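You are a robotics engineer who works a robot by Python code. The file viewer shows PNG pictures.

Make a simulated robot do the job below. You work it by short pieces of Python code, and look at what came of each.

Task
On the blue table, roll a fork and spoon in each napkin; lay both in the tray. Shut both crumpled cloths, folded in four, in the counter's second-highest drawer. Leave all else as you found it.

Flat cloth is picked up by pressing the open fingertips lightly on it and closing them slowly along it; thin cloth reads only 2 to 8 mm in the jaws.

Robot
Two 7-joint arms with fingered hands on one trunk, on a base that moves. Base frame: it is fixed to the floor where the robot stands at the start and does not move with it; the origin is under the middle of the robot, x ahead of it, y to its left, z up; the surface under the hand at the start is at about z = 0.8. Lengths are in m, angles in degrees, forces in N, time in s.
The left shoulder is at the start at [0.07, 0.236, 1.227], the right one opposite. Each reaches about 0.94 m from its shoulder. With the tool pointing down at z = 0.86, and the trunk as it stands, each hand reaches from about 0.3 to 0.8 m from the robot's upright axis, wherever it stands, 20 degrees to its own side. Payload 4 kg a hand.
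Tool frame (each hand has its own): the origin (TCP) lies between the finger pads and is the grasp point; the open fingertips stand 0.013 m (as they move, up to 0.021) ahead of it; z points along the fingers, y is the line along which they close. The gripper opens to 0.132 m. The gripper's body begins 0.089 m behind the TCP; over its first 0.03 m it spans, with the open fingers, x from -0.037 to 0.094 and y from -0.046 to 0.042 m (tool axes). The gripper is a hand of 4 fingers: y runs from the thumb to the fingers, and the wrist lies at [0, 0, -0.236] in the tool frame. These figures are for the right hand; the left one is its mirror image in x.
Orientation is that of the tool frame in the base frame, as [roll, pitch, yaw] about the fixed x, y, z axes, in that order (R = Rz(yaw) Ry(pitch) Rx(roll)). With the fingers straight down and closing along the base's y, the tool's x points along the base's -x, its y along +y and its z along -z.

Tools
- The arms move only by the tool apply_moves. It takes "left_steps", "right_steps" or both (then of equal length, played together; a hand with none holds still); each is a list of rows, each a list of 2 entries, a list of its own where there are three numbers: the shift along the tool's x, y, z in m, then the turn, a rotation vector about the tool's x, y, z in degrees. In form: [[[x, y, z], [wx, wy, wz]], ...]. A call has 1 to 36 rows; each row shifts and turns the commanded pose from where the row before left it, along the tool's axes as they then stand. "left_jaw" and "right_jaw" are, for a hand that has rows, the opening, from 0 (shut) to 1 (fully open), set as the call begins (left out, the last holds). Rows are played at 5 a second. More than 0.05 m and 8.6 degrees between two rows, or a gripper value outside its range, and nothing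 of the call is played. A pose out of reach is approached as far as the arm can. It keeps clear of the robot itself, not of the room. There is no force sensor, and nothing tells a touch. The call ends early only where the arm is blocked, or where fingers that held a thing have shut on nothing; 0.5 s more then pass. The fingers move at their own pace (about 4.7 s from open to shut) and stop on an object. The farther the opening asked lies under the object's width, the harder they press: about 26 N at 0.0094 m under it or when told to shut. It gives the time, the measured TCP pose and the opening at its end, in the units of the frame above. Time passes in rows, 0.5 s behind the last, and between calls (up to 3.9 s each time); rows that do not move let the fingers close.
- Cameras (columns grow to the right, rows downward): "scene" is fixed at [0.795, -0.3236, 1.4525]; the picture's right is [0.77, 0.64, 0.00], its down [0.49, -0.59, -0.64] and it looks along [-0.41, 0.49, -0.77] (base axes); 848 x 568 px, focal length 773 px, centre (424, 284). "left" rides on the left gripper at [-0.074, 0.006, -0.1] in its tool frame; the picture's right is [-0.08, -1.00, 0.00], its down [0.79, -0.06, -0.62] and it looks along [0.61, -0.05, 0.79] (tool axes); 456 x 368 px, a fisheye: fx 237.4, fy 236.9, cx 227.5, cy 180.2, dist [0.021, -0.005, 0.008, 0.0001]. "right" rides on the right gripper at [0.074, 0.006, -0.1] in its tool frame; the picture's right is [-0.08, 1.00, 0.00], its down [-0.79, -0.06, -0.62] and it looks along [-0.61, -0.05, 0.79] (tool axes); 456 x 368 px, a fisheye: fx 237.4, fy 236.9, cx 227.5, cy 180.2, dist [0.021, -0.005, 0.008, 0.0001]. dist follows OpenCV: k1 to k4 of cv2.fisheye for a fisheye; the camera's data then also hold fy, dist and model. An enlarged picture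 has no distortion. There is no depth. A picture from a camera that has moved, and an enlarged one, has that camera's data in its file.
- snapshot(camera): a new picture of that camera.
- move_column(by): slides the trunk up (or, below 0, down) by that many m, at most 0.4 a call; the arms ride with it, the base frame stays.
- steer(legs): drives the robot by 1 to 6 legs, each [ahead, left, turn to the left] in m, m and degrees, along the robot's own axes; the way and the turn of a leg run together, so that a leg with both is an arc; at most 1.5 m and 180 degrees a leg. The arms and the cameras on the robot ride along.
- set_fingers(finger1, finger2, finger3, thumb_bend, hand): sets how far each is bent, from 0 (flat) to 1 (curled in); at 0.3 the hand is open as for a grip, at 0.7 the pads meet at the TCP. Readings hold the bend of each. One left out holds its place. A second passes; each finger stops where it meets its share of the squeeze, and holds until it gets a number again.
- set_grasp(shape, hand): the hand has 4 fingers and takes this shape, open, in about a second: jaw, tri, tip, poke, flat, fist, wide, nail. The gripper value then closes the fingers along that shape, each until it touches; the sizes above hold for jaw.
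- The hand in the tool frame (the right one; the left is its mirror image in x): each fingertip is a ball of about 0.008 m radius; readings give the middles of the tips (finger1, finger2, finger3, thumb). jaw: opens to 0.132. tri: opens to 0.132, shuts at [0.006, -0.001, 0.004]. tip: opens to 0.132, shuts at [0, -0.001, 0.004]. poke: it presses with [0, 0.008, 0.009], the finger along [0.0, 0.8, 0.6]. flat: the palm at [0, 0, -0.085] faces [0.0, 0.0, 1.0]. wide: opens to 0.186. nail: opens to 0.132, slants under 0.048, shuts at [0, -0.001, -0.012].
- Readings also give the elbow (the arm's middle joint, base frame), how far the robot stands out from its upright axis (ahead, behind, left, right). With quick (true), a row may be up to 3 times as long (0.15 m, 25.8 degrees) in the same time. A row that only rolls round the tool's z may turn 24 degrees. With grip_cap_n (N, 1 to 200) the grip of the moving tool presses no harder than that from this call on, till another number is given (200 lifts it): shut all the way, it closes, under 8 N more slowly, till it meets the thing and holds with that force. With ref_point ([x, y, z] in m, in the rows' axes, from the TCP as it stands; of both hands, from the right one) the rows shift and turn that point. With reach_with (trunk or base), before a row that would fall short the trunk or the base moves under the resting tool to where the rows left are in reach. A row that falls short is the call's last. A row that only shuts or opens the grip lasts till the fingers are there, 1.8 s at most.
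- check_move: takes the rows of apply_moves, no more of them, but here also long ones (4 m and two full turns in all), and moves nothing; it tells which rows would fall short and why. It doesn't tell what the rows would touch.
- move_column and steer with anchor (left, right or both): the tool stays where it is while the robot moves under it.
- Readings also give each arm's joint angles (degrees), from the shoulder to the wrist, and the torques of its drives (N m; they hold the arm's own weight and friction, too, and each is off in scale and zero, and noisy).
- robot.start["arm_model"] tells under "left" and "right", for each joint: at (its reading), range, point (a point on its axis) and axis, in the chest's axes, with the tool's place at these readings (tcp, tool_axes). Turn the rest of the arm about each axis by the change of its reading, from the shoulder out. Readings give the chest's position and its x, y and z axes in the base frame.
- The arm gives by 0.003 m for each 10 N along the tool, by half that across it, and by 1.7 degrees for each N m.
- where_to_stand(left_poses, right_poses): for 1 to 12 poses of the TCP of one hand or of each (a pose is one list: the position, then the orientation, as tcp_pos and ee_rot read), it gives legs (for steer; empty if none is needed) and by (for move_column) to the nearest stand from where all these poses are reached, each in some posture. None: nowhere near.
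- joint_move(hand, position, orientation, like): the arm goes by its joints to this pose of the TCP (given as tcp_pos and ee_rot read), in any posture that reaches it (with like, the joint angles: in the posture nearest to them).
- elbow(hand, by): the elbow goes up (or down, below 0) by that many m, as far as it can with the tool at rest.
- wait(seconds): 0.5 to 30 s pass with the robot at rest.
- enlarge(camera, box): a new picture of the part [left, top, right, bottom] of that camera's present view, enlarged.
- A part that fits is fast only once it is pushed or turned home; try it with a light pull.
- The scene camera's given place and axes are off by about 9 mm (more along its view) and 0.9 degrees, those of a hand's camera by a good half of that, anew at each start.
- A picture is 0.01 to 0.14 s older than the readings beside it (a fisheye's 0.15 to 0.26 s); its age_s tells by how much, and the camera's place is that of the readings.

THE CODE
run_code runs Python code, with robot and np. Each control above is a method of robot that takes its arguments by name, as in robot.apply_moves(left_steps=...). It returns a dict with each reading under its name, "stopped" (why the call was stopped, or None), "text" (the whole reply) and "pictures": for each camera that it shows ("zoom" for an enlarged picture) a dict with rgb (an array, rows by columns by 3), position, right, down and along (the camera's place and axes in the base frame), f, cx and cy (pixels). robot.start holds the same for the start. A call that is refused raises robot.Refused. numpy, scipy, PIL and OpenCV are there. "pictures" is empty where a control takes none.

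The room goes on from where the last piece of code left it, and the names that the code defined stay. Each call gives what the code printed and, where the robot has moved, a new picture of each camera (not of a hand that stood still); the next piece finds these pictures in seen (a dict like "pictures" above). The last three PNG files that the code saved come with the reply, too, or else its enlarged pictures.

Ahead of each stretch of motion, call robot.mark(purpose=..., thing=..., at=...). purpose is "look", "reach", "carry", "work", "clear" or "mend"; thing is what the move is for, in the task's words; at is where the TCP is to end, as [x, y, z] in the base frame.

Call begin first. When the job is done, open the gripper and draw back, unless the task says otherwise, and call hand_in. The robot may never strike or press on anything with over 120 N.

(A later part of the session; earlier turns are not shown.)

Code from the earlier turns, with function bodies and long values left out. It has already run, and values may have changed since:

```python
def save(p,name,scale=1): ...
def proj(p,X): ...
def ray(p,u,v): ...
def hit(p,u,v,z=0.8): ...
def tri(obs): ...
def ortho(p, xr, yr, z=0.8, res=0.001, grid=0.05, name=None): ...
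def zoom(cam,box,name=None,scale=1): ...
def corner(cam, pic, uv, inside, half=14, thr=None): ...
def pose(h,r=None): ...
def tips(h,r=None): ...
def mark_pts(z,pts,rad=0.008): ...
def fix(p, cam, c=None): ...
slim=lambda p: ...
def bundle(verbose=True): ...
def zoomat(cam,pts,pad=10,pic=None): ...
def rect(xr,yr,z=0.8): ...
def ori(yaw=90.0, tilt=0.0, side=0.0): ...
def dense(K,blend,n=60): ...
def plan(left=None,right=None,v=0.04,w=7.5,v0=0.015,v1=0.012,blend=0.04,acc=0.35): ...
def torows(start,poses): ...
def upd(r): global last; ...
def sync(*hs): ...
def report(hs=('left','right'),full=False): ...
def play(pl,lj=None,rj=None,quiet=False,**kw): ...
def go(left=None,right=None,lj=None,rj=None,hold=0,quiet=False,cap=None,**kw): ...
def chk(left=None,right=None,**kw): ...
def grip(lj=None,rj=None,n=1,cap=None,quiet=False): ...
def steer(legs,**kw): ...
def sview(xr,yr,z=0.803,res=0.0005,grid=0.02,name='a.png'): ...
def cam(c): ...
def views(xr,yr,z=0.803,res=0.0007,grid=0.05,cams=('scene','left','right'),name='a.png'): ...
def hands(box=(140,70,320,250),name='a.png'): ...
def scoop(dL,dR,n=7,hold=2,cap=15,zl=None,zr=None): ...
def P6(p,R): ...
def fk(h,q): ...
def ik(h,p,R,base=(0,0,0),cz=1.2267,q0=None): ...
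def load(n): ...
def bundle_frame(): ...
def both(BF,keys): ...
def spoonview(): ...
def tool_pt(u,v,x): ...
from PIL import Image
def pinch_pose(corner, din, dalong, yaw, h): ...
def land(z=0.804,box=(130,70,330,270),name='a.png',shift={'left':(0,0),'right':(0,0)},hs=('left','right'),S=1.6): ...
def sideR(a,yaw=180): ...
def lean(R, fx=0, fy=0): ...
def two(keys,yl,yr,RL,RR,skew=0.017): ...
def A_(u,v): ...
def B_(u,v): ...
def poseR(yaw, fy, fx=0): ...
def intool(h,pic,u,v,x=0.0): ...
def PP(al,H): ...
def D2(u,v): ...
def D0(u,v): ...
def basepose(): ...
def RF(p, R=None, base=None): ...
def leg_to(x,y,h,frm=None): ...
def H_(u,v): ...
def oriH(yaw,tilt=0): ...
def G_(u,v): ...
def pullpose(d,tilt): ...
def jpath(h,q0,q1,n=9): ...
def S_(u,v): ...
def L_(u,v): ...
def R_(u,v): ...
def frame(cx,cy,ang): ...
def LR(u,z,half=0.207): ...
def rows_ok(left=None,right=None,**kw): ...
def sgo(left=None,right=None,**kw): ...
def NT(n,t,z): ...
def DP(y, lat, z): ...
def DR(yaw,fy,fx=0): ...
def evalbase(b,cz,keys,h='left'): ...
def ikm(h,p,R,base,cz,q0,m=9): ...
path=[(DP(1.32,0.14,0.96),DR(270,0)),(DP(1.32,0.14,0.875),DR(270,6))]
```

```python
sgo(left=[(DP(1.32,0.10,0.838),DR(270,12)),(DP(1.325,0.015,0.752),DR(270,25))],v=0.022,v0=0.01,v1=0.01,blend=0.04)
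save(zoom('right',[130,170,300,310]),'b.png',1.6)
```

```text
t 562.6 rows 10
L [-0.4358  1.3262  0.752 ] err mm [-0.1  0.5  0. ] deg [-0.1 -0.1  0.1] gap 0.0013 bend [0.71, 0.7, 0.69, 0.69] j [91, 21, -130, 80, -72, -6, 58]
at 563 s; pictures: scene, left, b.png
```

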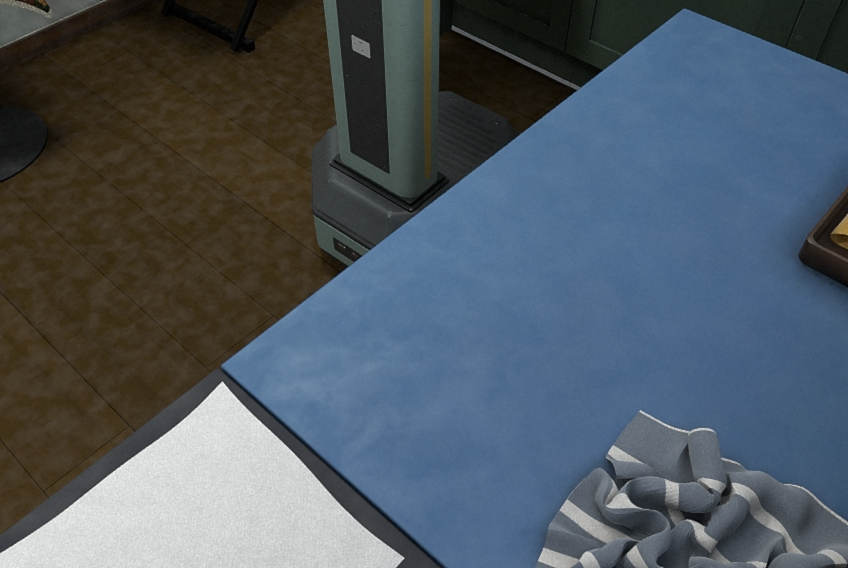

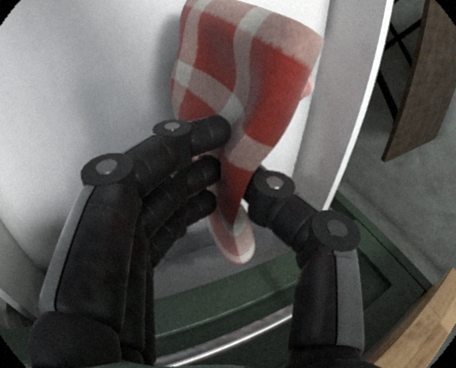

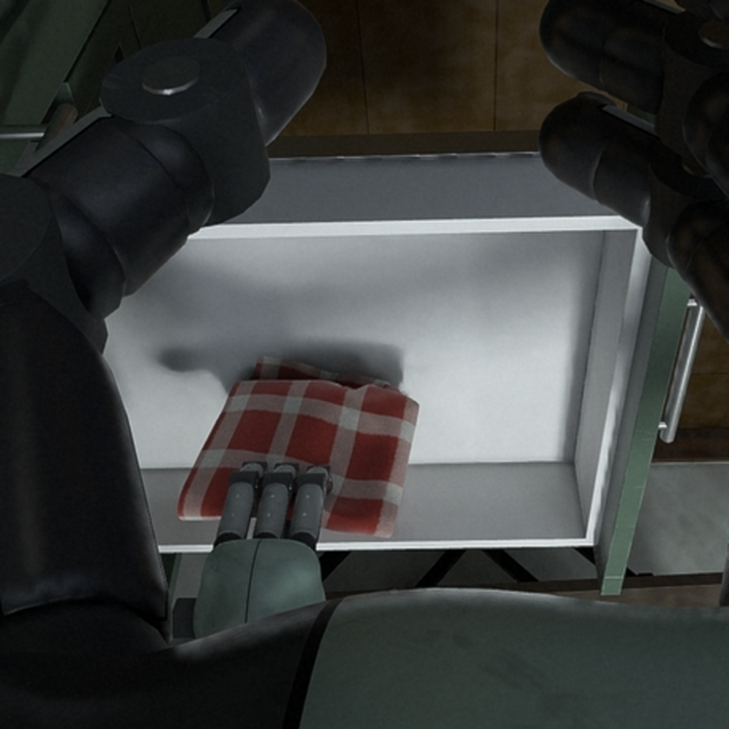

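```python
zr=zoom('right',[165,225,245,295]); save(zr,'b.png',2)
zl=zoom('left',[150,0,350,200]); save(zl,'a.png',1.8)
for u,v in ((135,125),(290,150),(125,150),(325,172)):
    print(u,v,np.round(hit(zr,u,v,0.632),3))
```

```text
135 125 [-0.415  1.358  0.632]
290 150 [-0.445  1.27   0.632]
125 150 [-0.438  1.368  0.632]
325 172 [-0.469  1.251  0.632]
at 563 s; pictures: b.png, a.png
```

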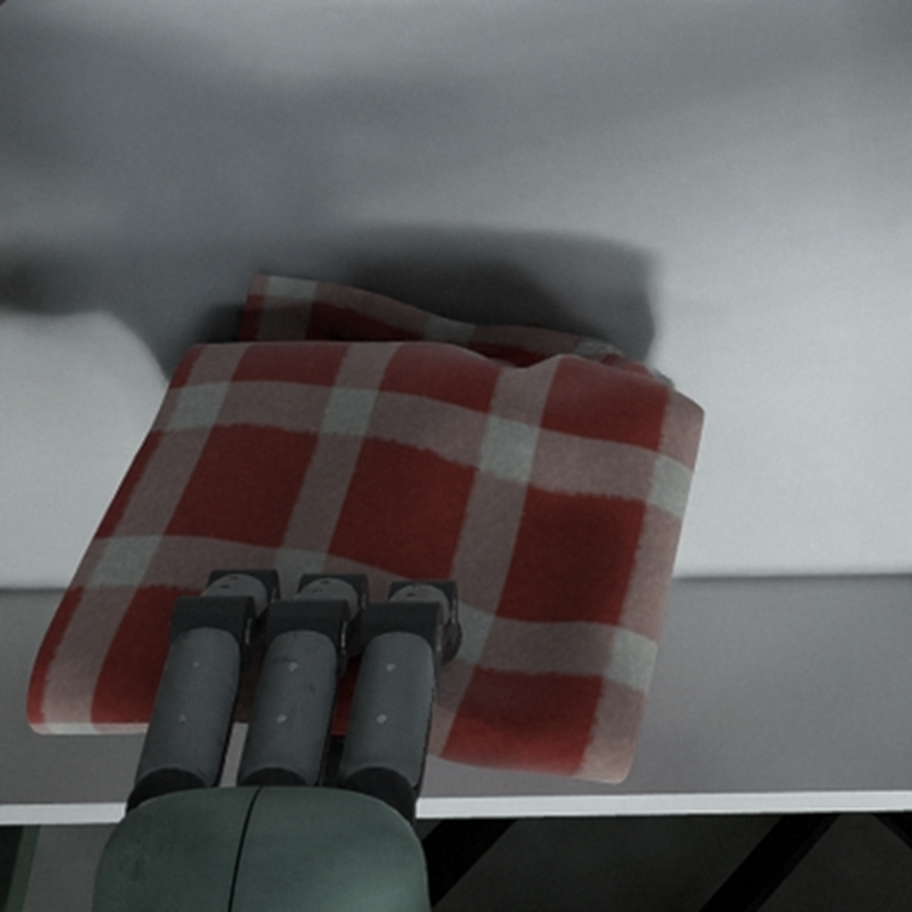

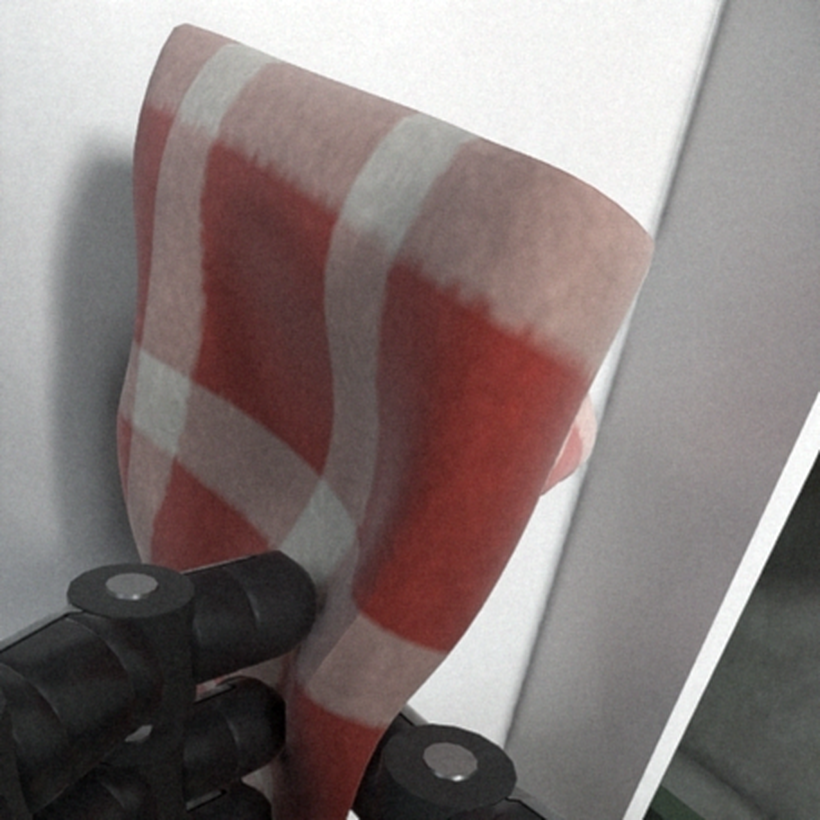

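```python
robot.mark(purpose='mend',thing='red cloth',at=[float(x) for x in DP(1.32,0.255,0.87)])
sgo(left=[(DP(1.315,0.05,0.86),DR(270,10)),(DP(1.31,0.12,0.955),DR(270,0)),(DP(1.315,0.265,0.955),DR(270,0)),(DP(1.318,0.265,0.875),DR(270,6))],v=0.03,v0=0.012,v1=0.008,blend=0.04)
save(zoom('right',[130,200,300,330]),'b.png',1.6)
```

```text
t 567.5 rows 18
L [-0.6864  1.3298  0.8756] err mm [-0.6 -0.7  0.6] deg [-0.2 -0.1  0. ] gap 0.0013 bend [0.71, 0.7, 0.69, 0.69] j [107, 55, -129, 69, -70, 12, 11]
at 568 s; pictures: scene, left, b.png
```

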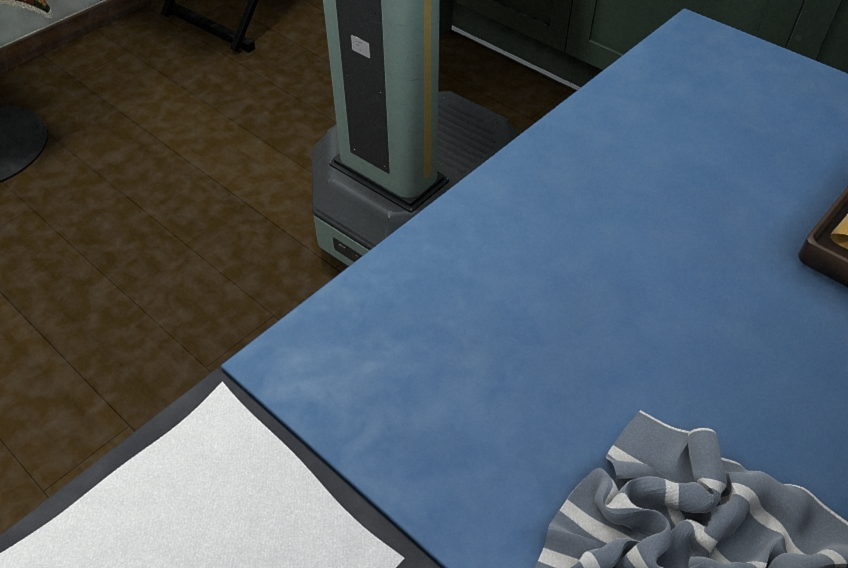

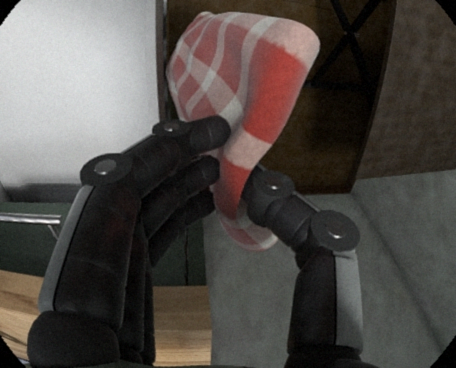

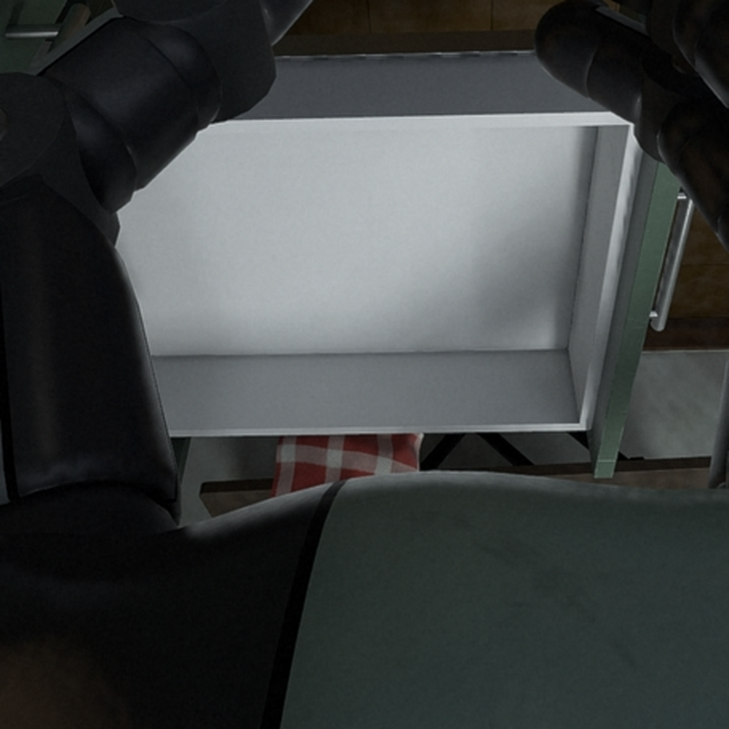

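```python
robot.mark(purpose='carry',thing='red cloth',at=[float(x) for x in DP(1.33,-0.085,0.66)])
sgo(left=[(DP(1.32,0.24,0.81),DR(270,10)),(DP(1.32,0.14,0.78),DR(270,20)),(DP(1.325,0.07,0.735),DR(270,28)),(DP(1.328,0.015,0.70),DR(270,32))],v=0.025,v0=0.012,v1=0.012,blend=0.04)
save(zoom('right',[130,190,300,320]),'b.png',1.6)
```

```text
t 572.2 rows 14
L [-0.4355  1.3282  0.6999] err mm [ 0.1 -0.5 -0.1] deg [-0.  -0.3  0. ] gap 0.0013 bend [0.71, 0.7, 0.69, 0.69] j [80, 14, -128, 66, -75, -12, 56]
at 572 s; pictures: scene, left, b.png
```

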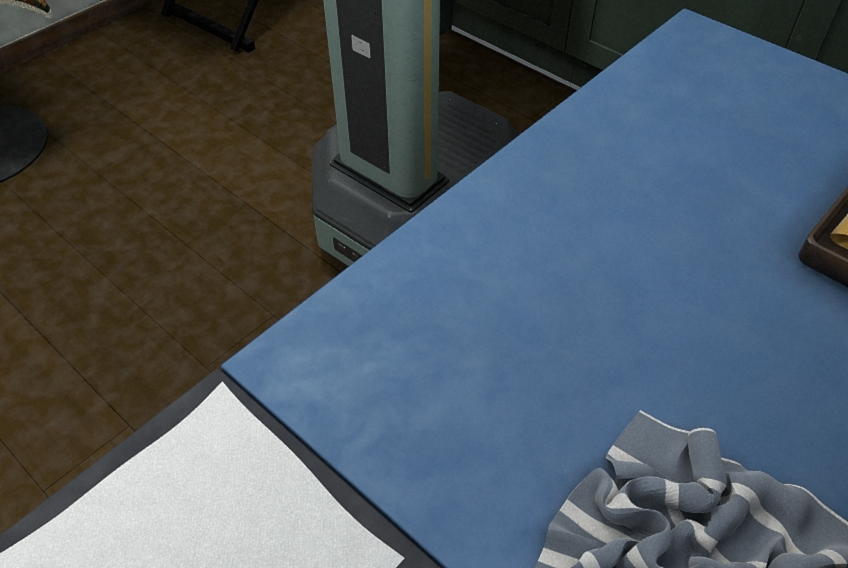

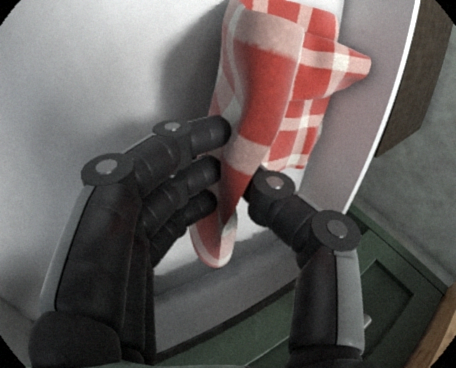

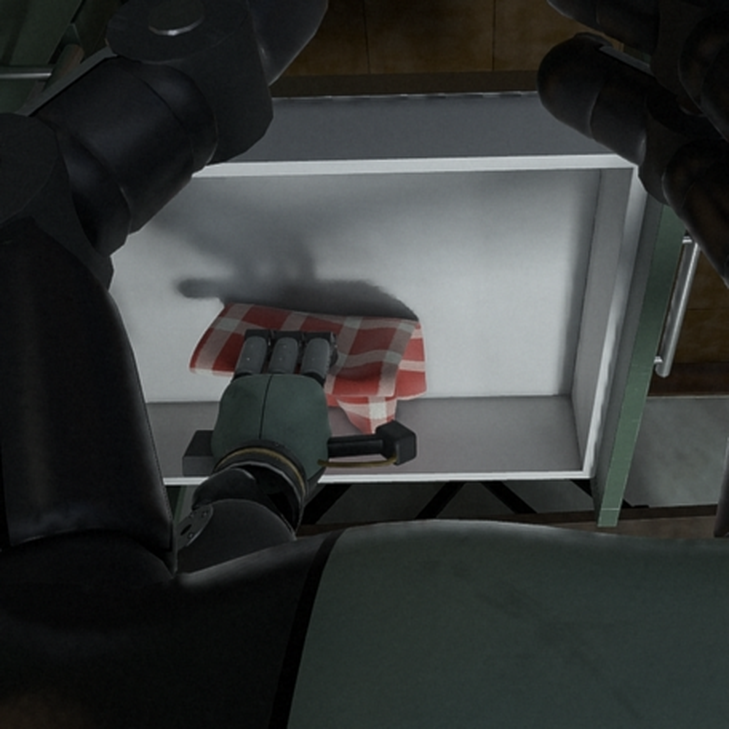

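```python
save(zoom('left',[210,0,410,200]),'a.png',1.8)
save(zoom('right',[165,240,245,310]),'b.png',1.8)
```

```text
at 572 s; pictures: a.png, b.png
```

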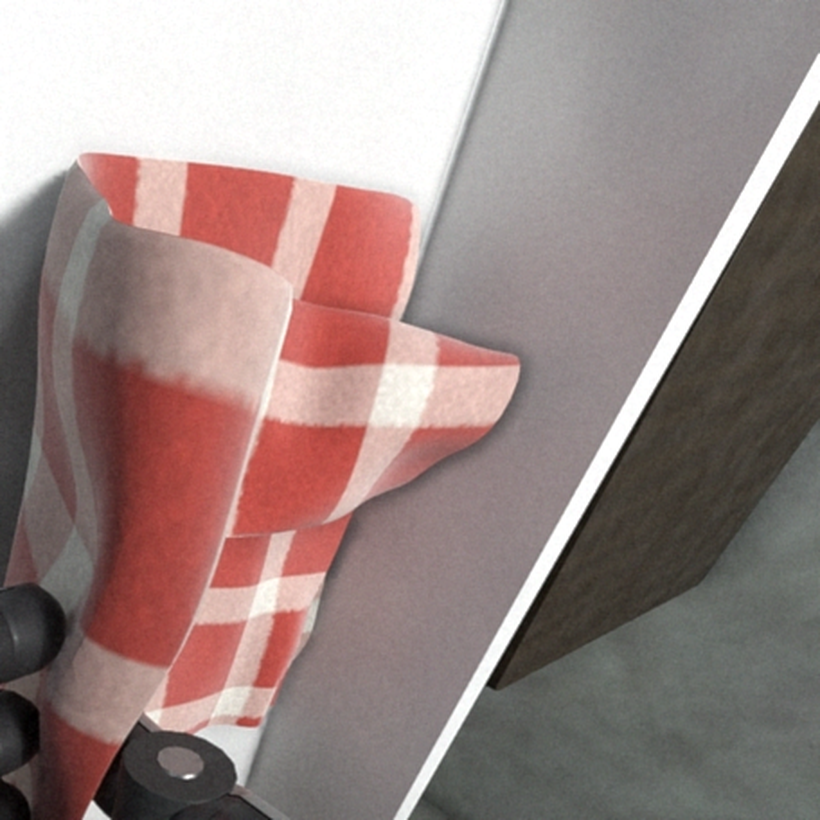

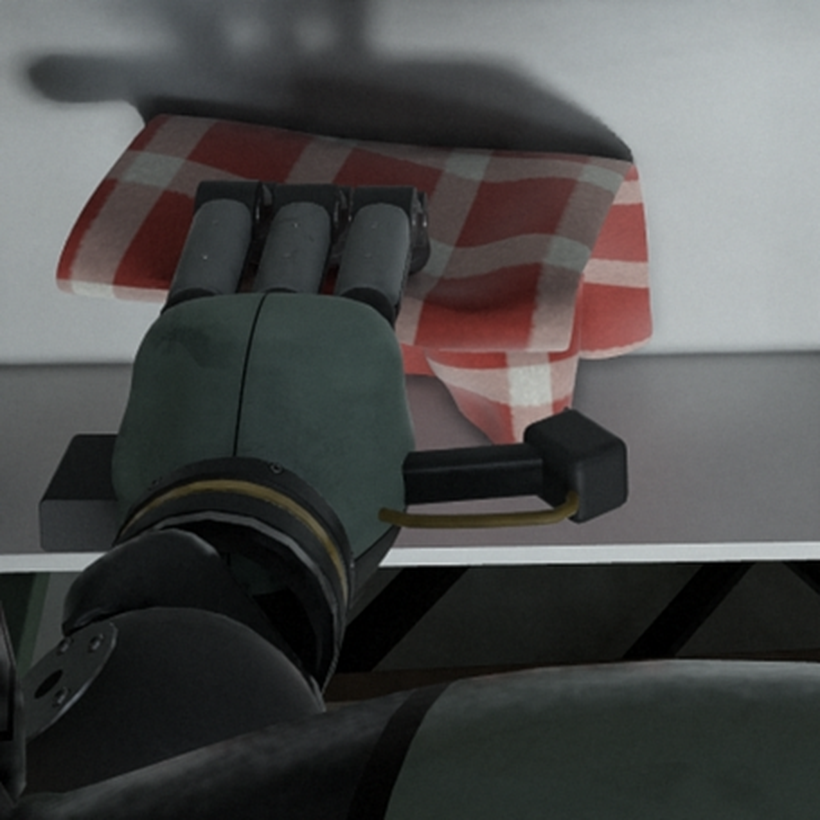

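```python
sgo(left=[(DP(1.33,-0.04,0.675),DR(270,35)),(DP(1.333,-0.085,0.658),DR(270,36))],v=0.018,v0=0.012,v1=0.008,blend=0.03)
save(zoom('left',[180,0,420,240]),'a.png',1.8)
save(zoom('right',[150,200,260,300]),'b.png',1.8)
```

```text
t 574.4 rows 7
L [-0.3355  1.3294  0.6578] err mm [-0.   0.4 -0.2] deg [-0.  -0.3 -0.2] gap 0.0013 bend [0.71, 0.7, 0.69, 0.69] j [69, -8, -130, 37, -79, -9, 53]
at 575 s; pictures: scene, left, a.png, b.png
```

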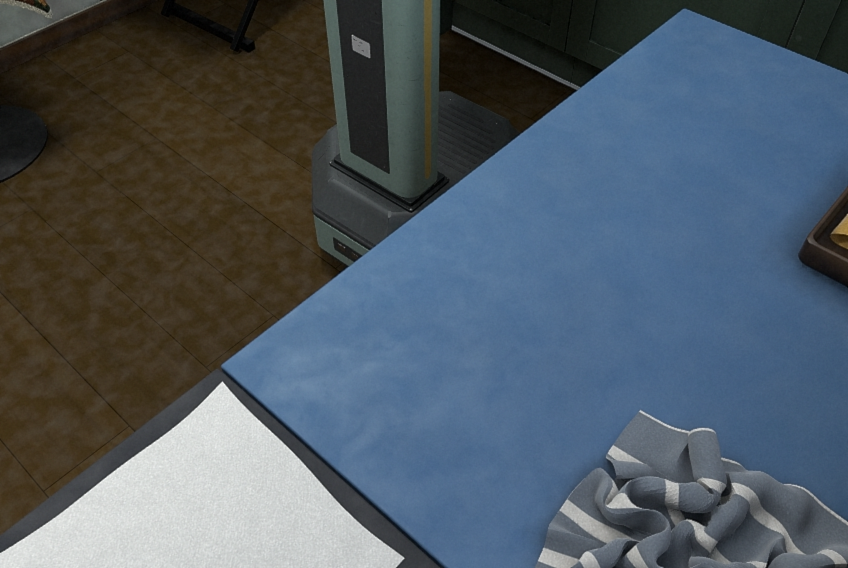

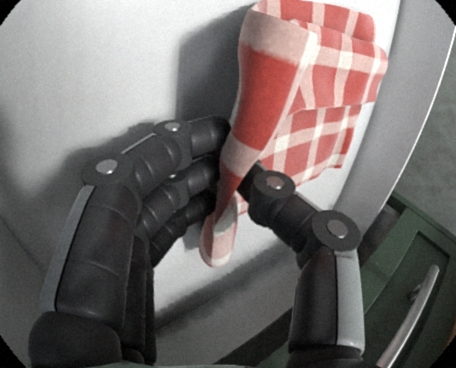

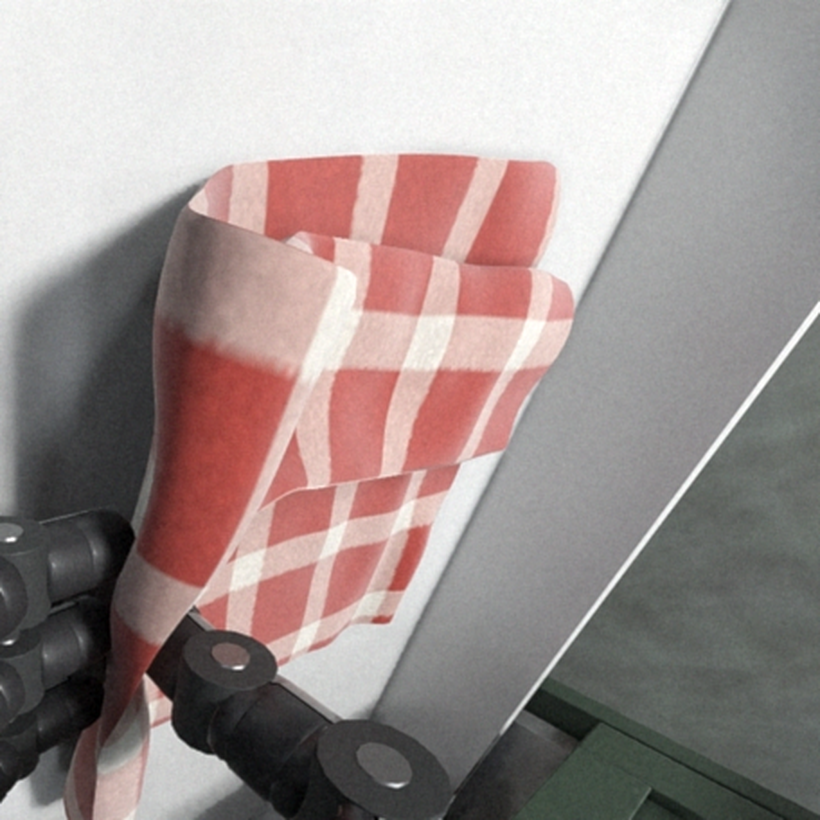

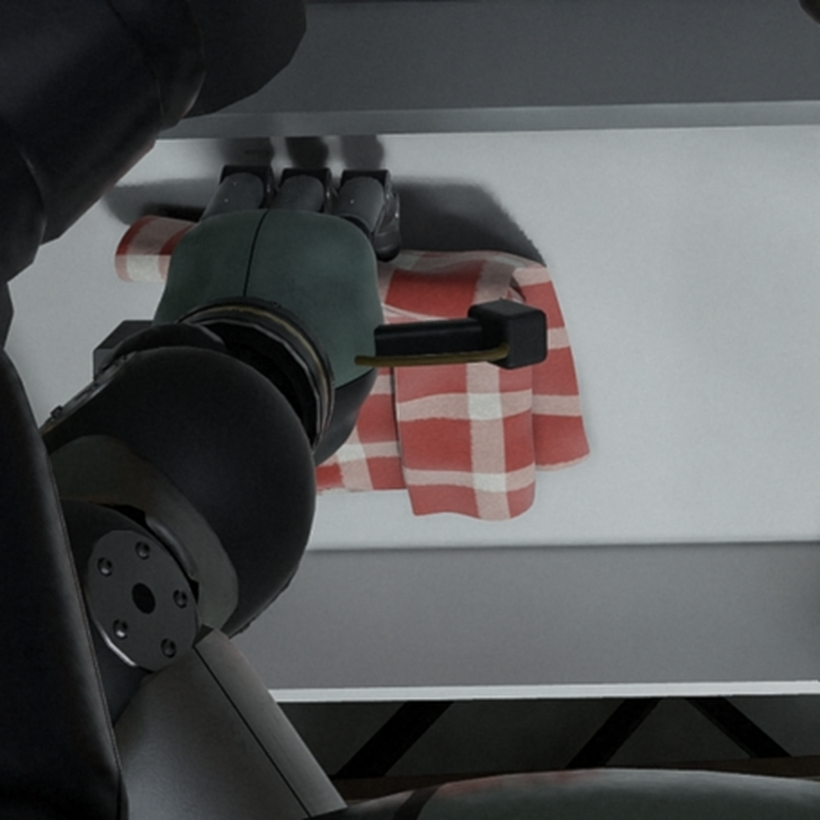

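```python
robot.mark(purpose='clear',thing='red cloth',at=[float(x) for x in DP(1.32,-0.10,0.76)])
sgo(left=[(DP(1.333,-0.088,0.668),DR(270,35))],lj=0.26,v=0.002,v0=0.002,v1=0.002,hold=1,quiet=True)
sgo(left=[(DP(1.333,-0.112,0.690),DR(270,32)),(DP(1.32,-0.11,0.76),DR(270,20))],v=0.02,v0=0.008,v1=0.012)
save(zoom('left',[130,0,430,300]),'a.png',1.8)
save(zoom('right',[150,200,260,300]),'b.png',1.8)
```

```text
t 578.0 rows 7
L [-0.3118  1.3145  0.7603] err mm [-0.7 -0.3  0.3] deg [ 0.1 -0.  -0.1] gap 0.0325 bend [0.59, 0.6, 0.59, 0.6] j [90, 11, -124, 79, -75, -2, 67]
at 578 s; pictures: scene, left, a.png, b.png
```

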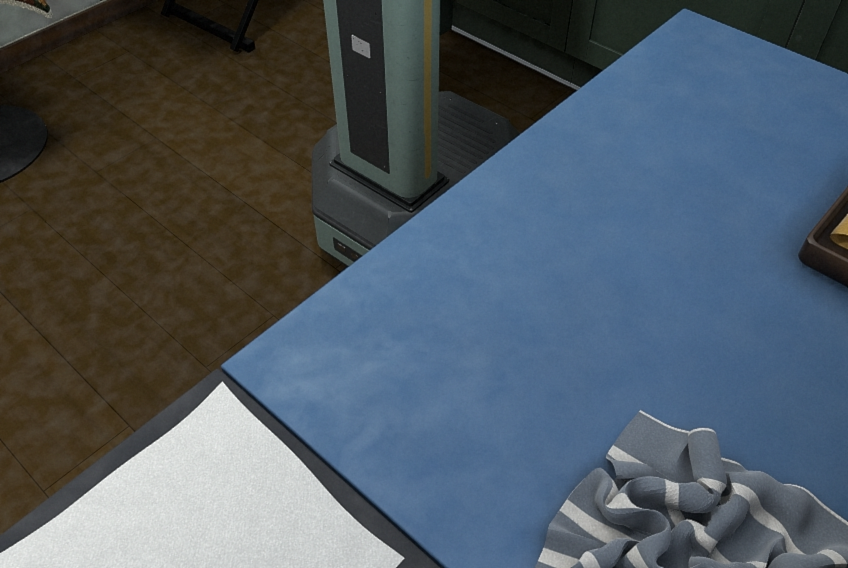

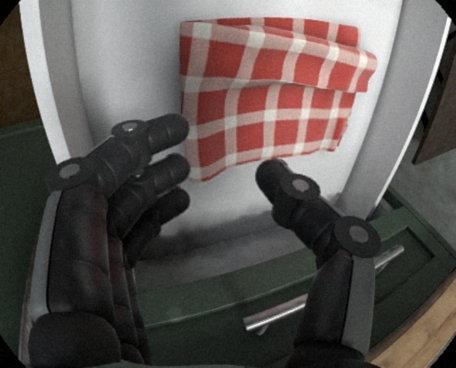

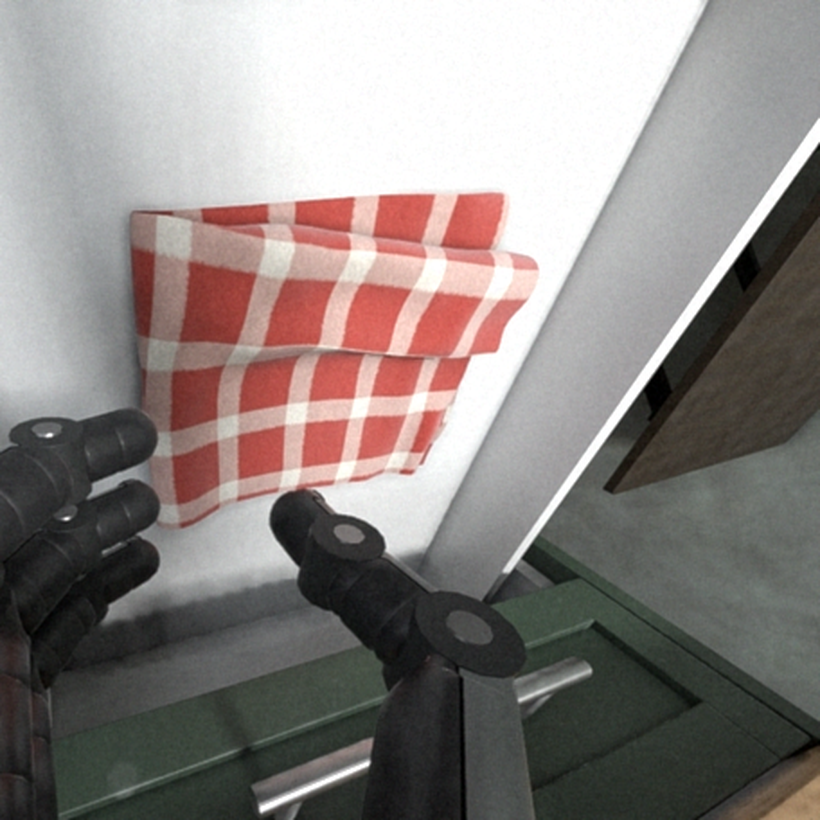

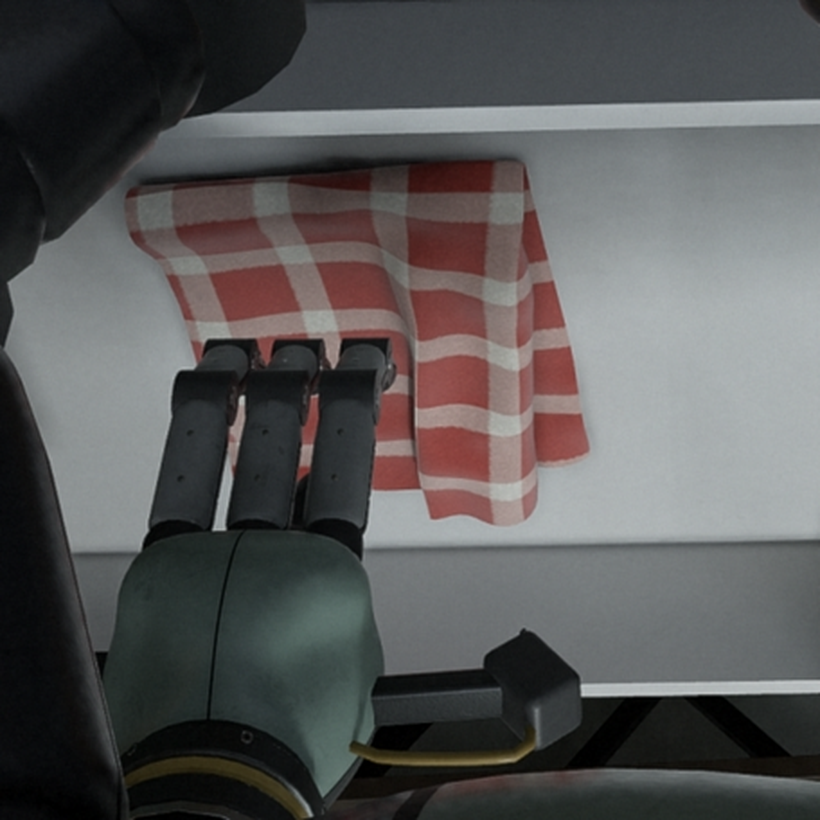

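```python
zl=zoom('left',[170,0,390,220]); zr=zoom('right',[150,210,240,290])
Image.fromarray(np.hstack([ortho(zl,(-0.62,-0.27),(1.18,1.47),z=0.64,res=0.0005,grid=0.05),ortho(zr,(-0.62,-0.27),(1.18,1.47),z=0.64,res=0.0005,grid=0.05)])).save('a.png')
z2=zoom('left',[280,10,390,120]); save(z2,'b.png',2); save(zr,'c.png',2)
```

```text
at 578 s; pictures: a.png, b.png, c.png
```

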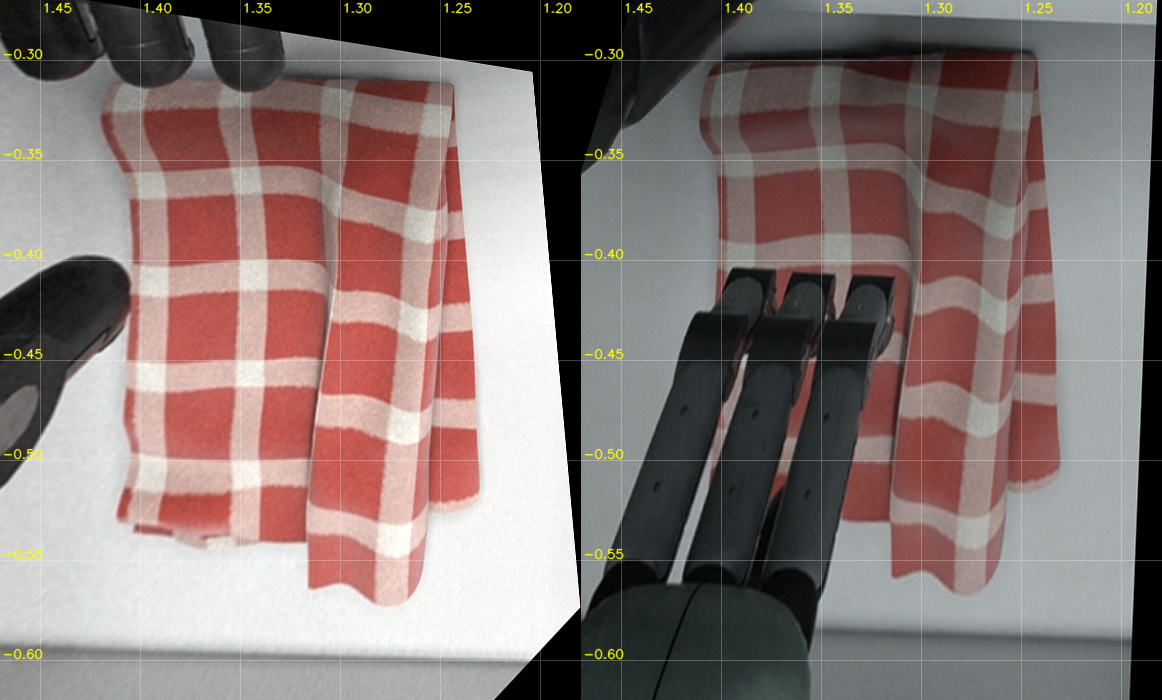

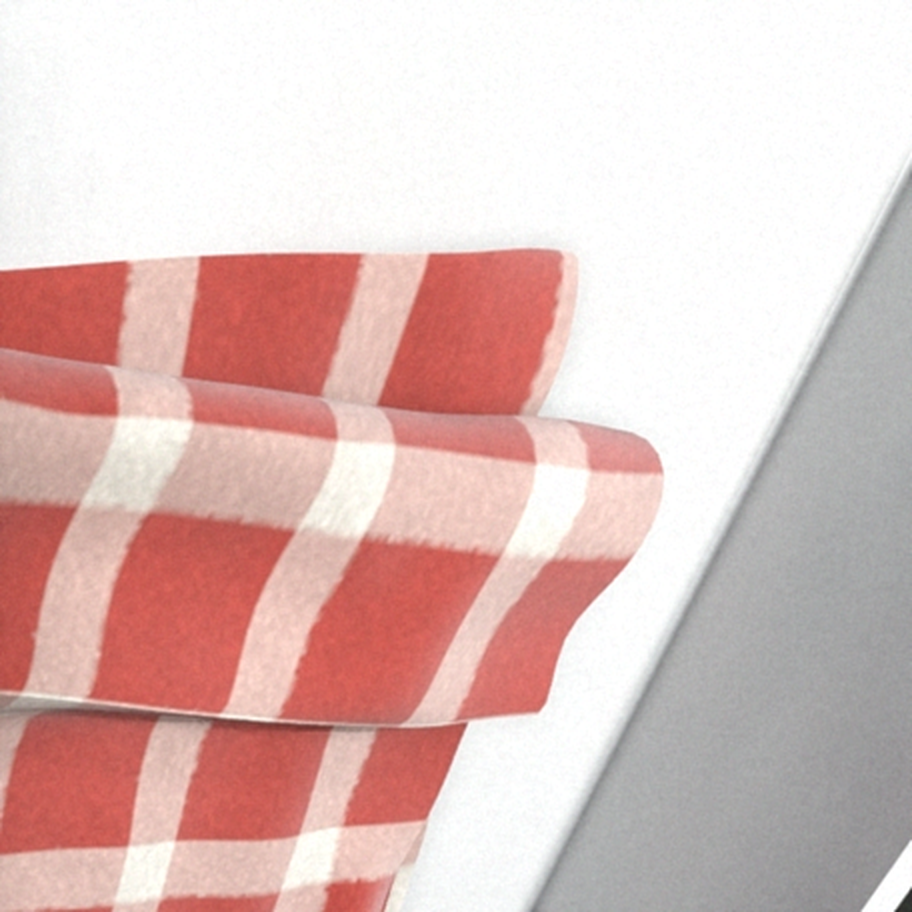

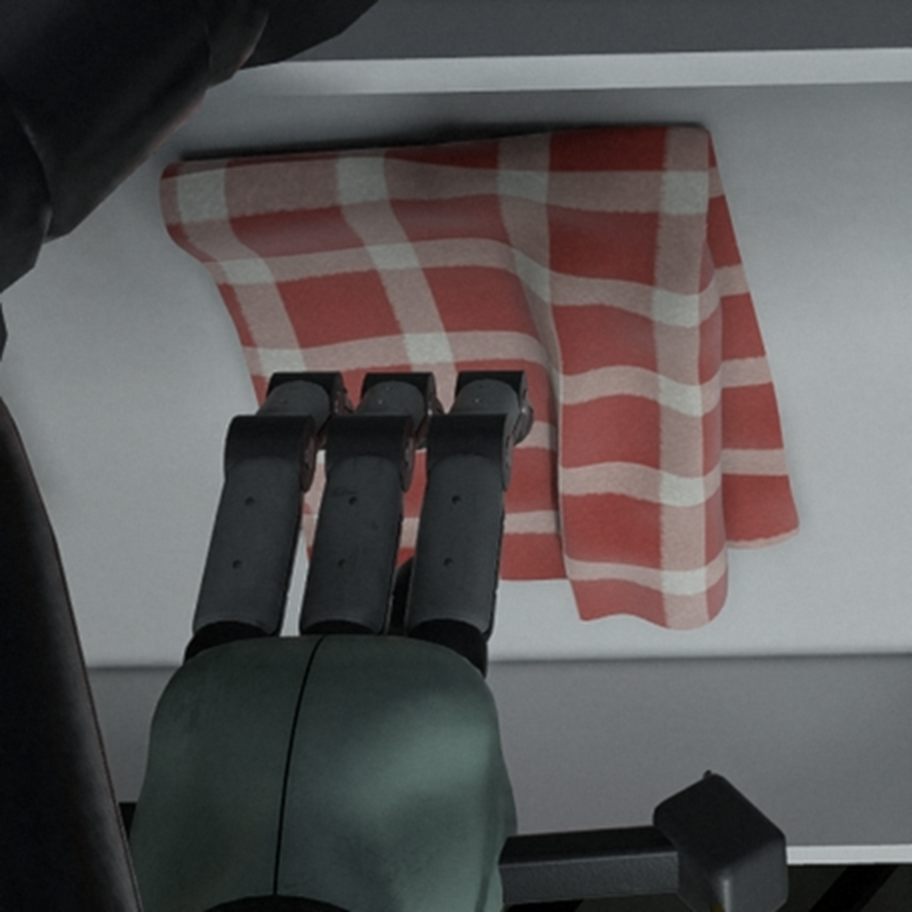

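```python
robot.mark(purpose='mend',thing='red cloth',at=[-0.497,1.255,0.666])
Rb=oriH(180,20)
sgo(left=[([-0.44,1.335,0.745],oriH(215,14)),([-0.493,1.353,0.695],Rb),([-0.493,1.353,0.667],Rb)],v=0.03,v1=0.006,blend=0.03)
report(('left',),True)
save(zoom('left',[100,30,360,290]),'a.png',1.8)
save(zoom('right',[150,210,260,310]),'b.png',1.8)
```

```text
t 581.9 rows 15
L [-0.4933  1.3532  0.6678] err mm [-0.3  0.2  0.8] deg [-0.  -0.1  0. ] gap 0.0325 bend [0.59, 0.6, 0.59, 0.6] j [78, 49, -124, 84, -29, -14, -60]
L [-0.4933  1.3532  0.6678] err mm [-0.3  0.2  0.8] deg [-0.  -0.1  0. ] gap 0.0325 bend [0.59, 0.6, 0.59, 0.6] j [78, 49, -124, 84, -29, -14, -60]
   tips [[-0.0233, 0.0245, 0.0054], [0.0, 0.0259, 0.0063], [0.0224, 0.0249, 0.0047], [0.0001, -0.0262, 0.0042]] tq [17.84, 1.62, 7.15, -0.24, 0.42, -0.23, -0.01]
at 582 s; pictures: scene, left, a.png, b.png
```

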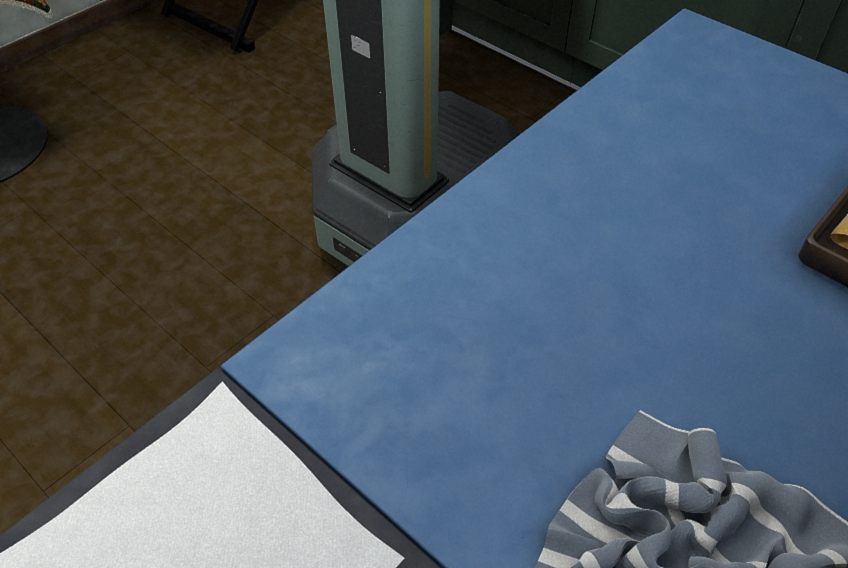

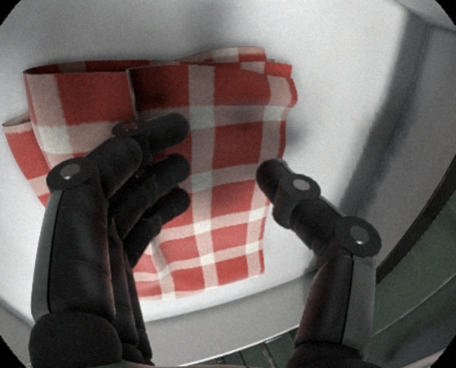

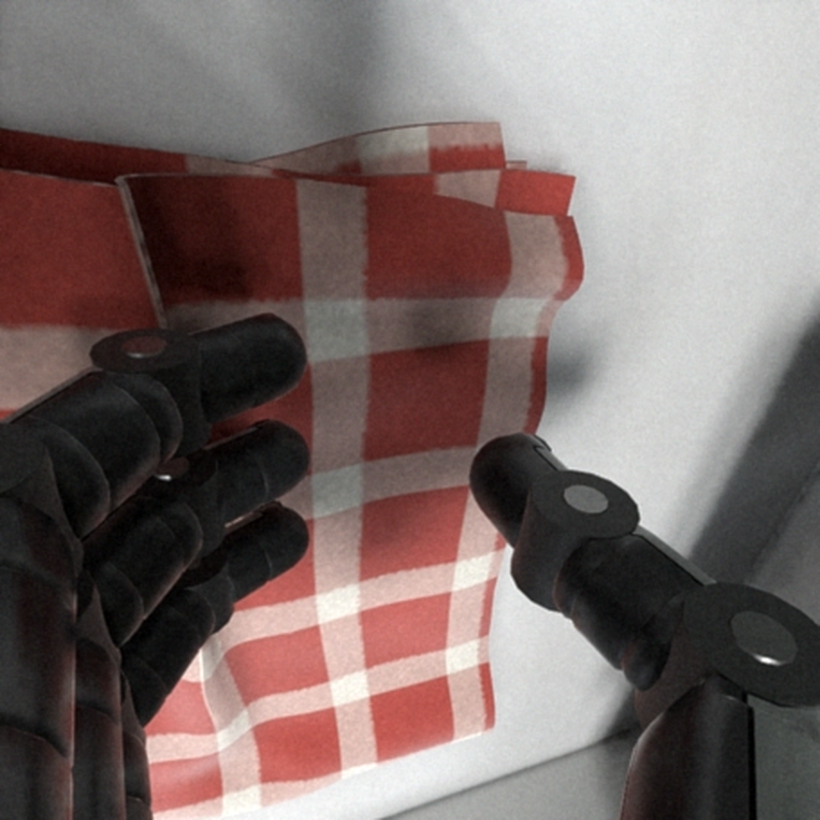

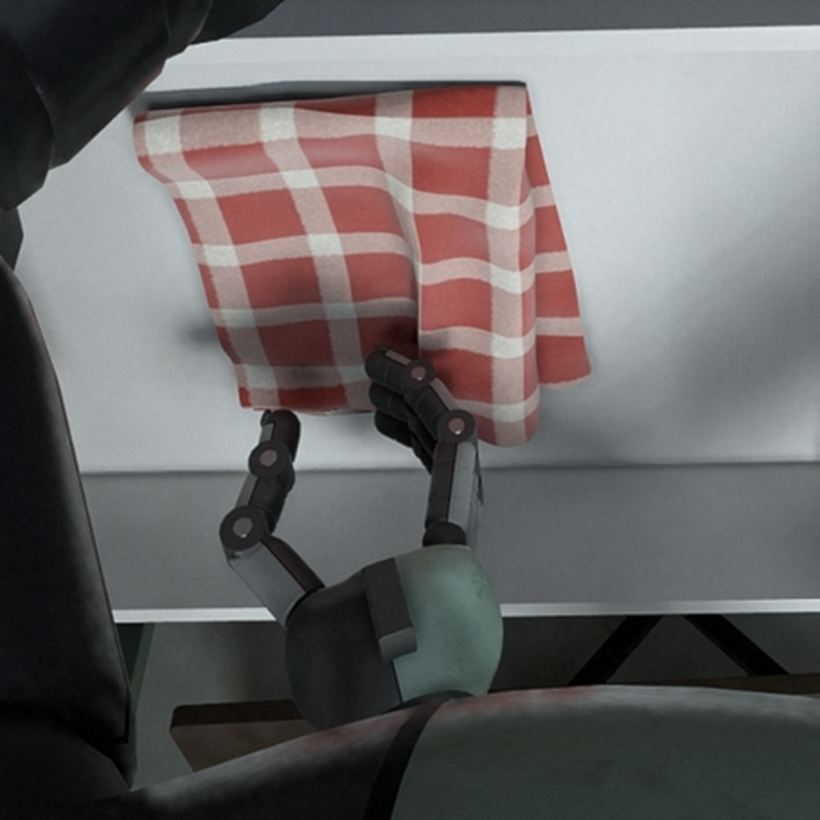

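```python
zl=zoom('left',[100,30,360,290]); zr=zoom('right',[150,210,260,310])
for a,b in (((335,495),(345,311)),((337,603),(324,244)),((350,686),(300,178)),((475,570),(217,254)),((118,178),(424,437))):
    print(tri([(zl,a[0]/1.8,a[1]/1.8),(zr,b[0]/1.8,b[1]/1.8)]))
print(np.round(tips('left'),4))
```

```text
(array([-0.4591,  1.3463,  0.631 ]), [0.0013212219131674295, 0.0013211818082238351])
(array([-0.4086,  1.3465,  0.6297]), [0.00028188532965139006, 0.0002817903261768151])
(array([-0.3589,  1.3487,  0.632 ]), [0.0010660548293738115, 0.0010660349350696838])
(array([-0.4107,  1.3975,  0.6318]), [0.0015759923923885377, 0.0015759895801414898])
(array([-0.5465,  1.3142,  0.6463]), [0.003572631874933121, 0.0035724733339044397])
[[-0.5175  1.3331  0.6543]
 [-0.4943  1.331   0.653 ]
 [-0.4719  1.3304  0.6549]
 [-0.492   1.3792  0.6728]]
at 582 s; pictures: 959_zoom.png, 960_zoom.png
```

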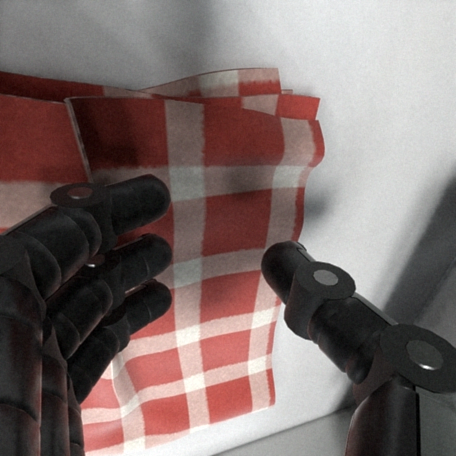

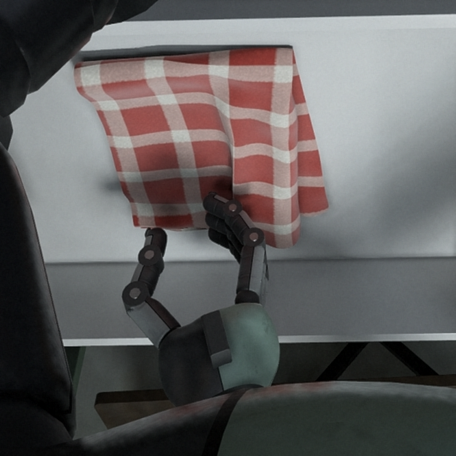

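```python
sgo(left=[([-0.493,1.351,0.658],Rb),([-0.4955,1.30,0.658],Rb)],v=0.012,v0=0.008,v1=0.008,blend=0.01)
save(zoom('right',[150,210,260,310]),'b.png',1.8)
```

```text
t 583.6 rows 6
L [-0.4962  1.2998  0.6581] err mm [-0.7 -0.2  0.1] deg [ 0.1 -0.1  0. ] gap 0.0325 bend [0.59, 0.6, 0.59, 0.6] j [74, 56, -122, 92, -27, -20, -63]
at 584 s; pictures: scene, left, b.png
```

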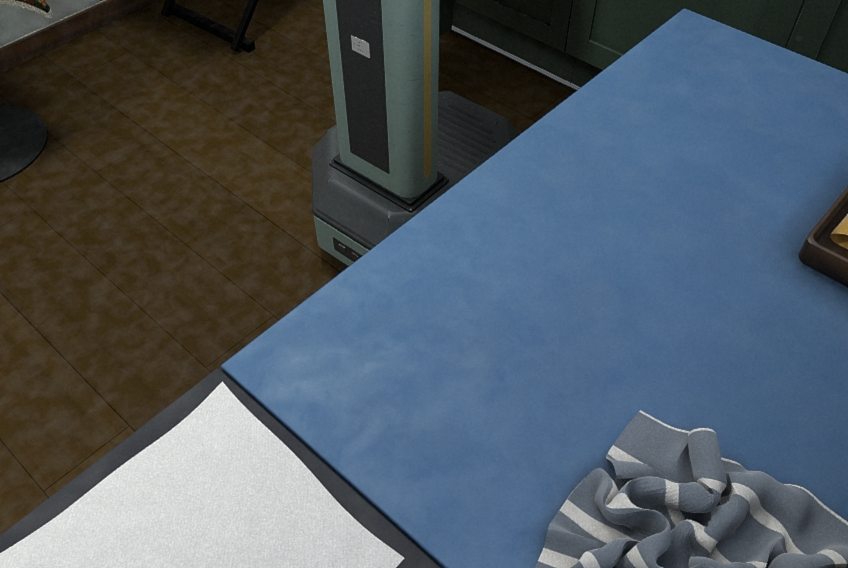

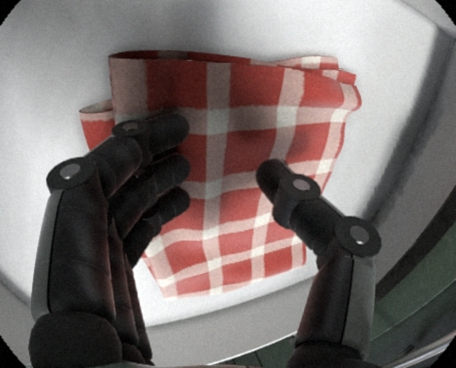

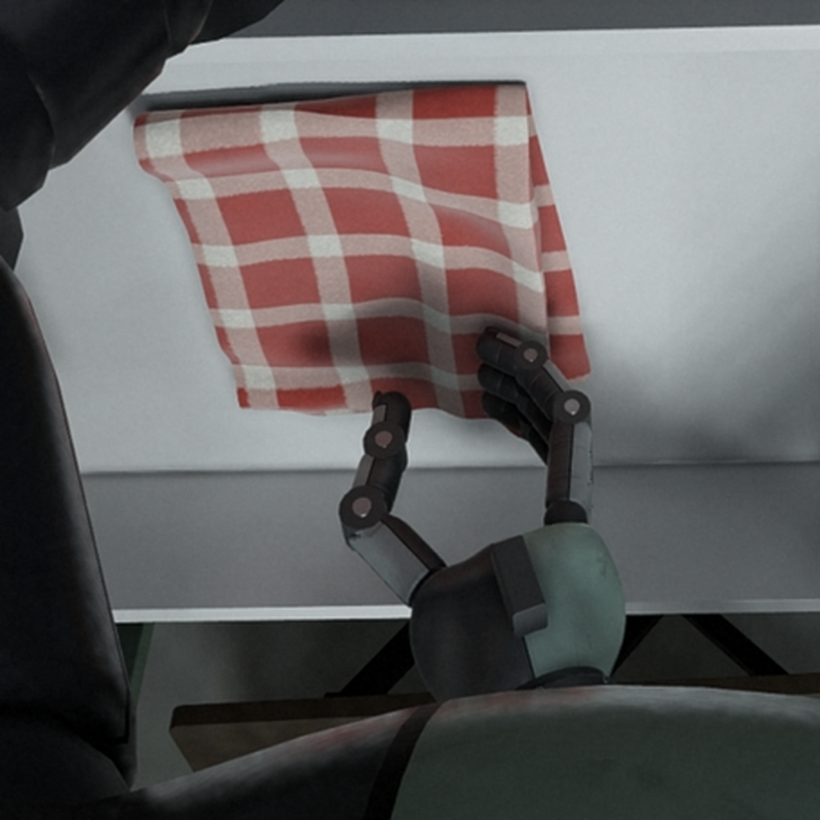

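```python
sgo(left=[([-0.497,1.268,0.658],Rb),([-0.497,1.255,0.70],Rb),([-0.48,1.25,0.78],oriH(180,12))],v=0.025,v0=0.010,v1=0.012,blend=0.012)
zl=zoom('left',[100,30,360,290]); zr=zoom('right',[150,210,260,310])
save(zr,'b.png',1.8)
Image.fromarray(np.hstack([ortho(cam('left'),(-0.62,-0.27),(1.18,1.47),z=0.633,res=0.0005,grid=0.05),ortho(zr,(-0.62,-0.27),(1.18,1.47),z=0.633,res=0.0005,grid=0.05)])).save('a.png')
```

```text
t 585.8 rows 8
L [-0.4809  1.2498  0.781 ] err mm [-0.9 -0.2  1. ] deg [ 0.3 -0.1 -0.1] gap 0.0325 bend [0.59, 0.6, 0.59, 0.6] j [90, 65, -118, 112, -55, -18, -50]
at 586 s; pictures: scene, left, b.png, a.png
```

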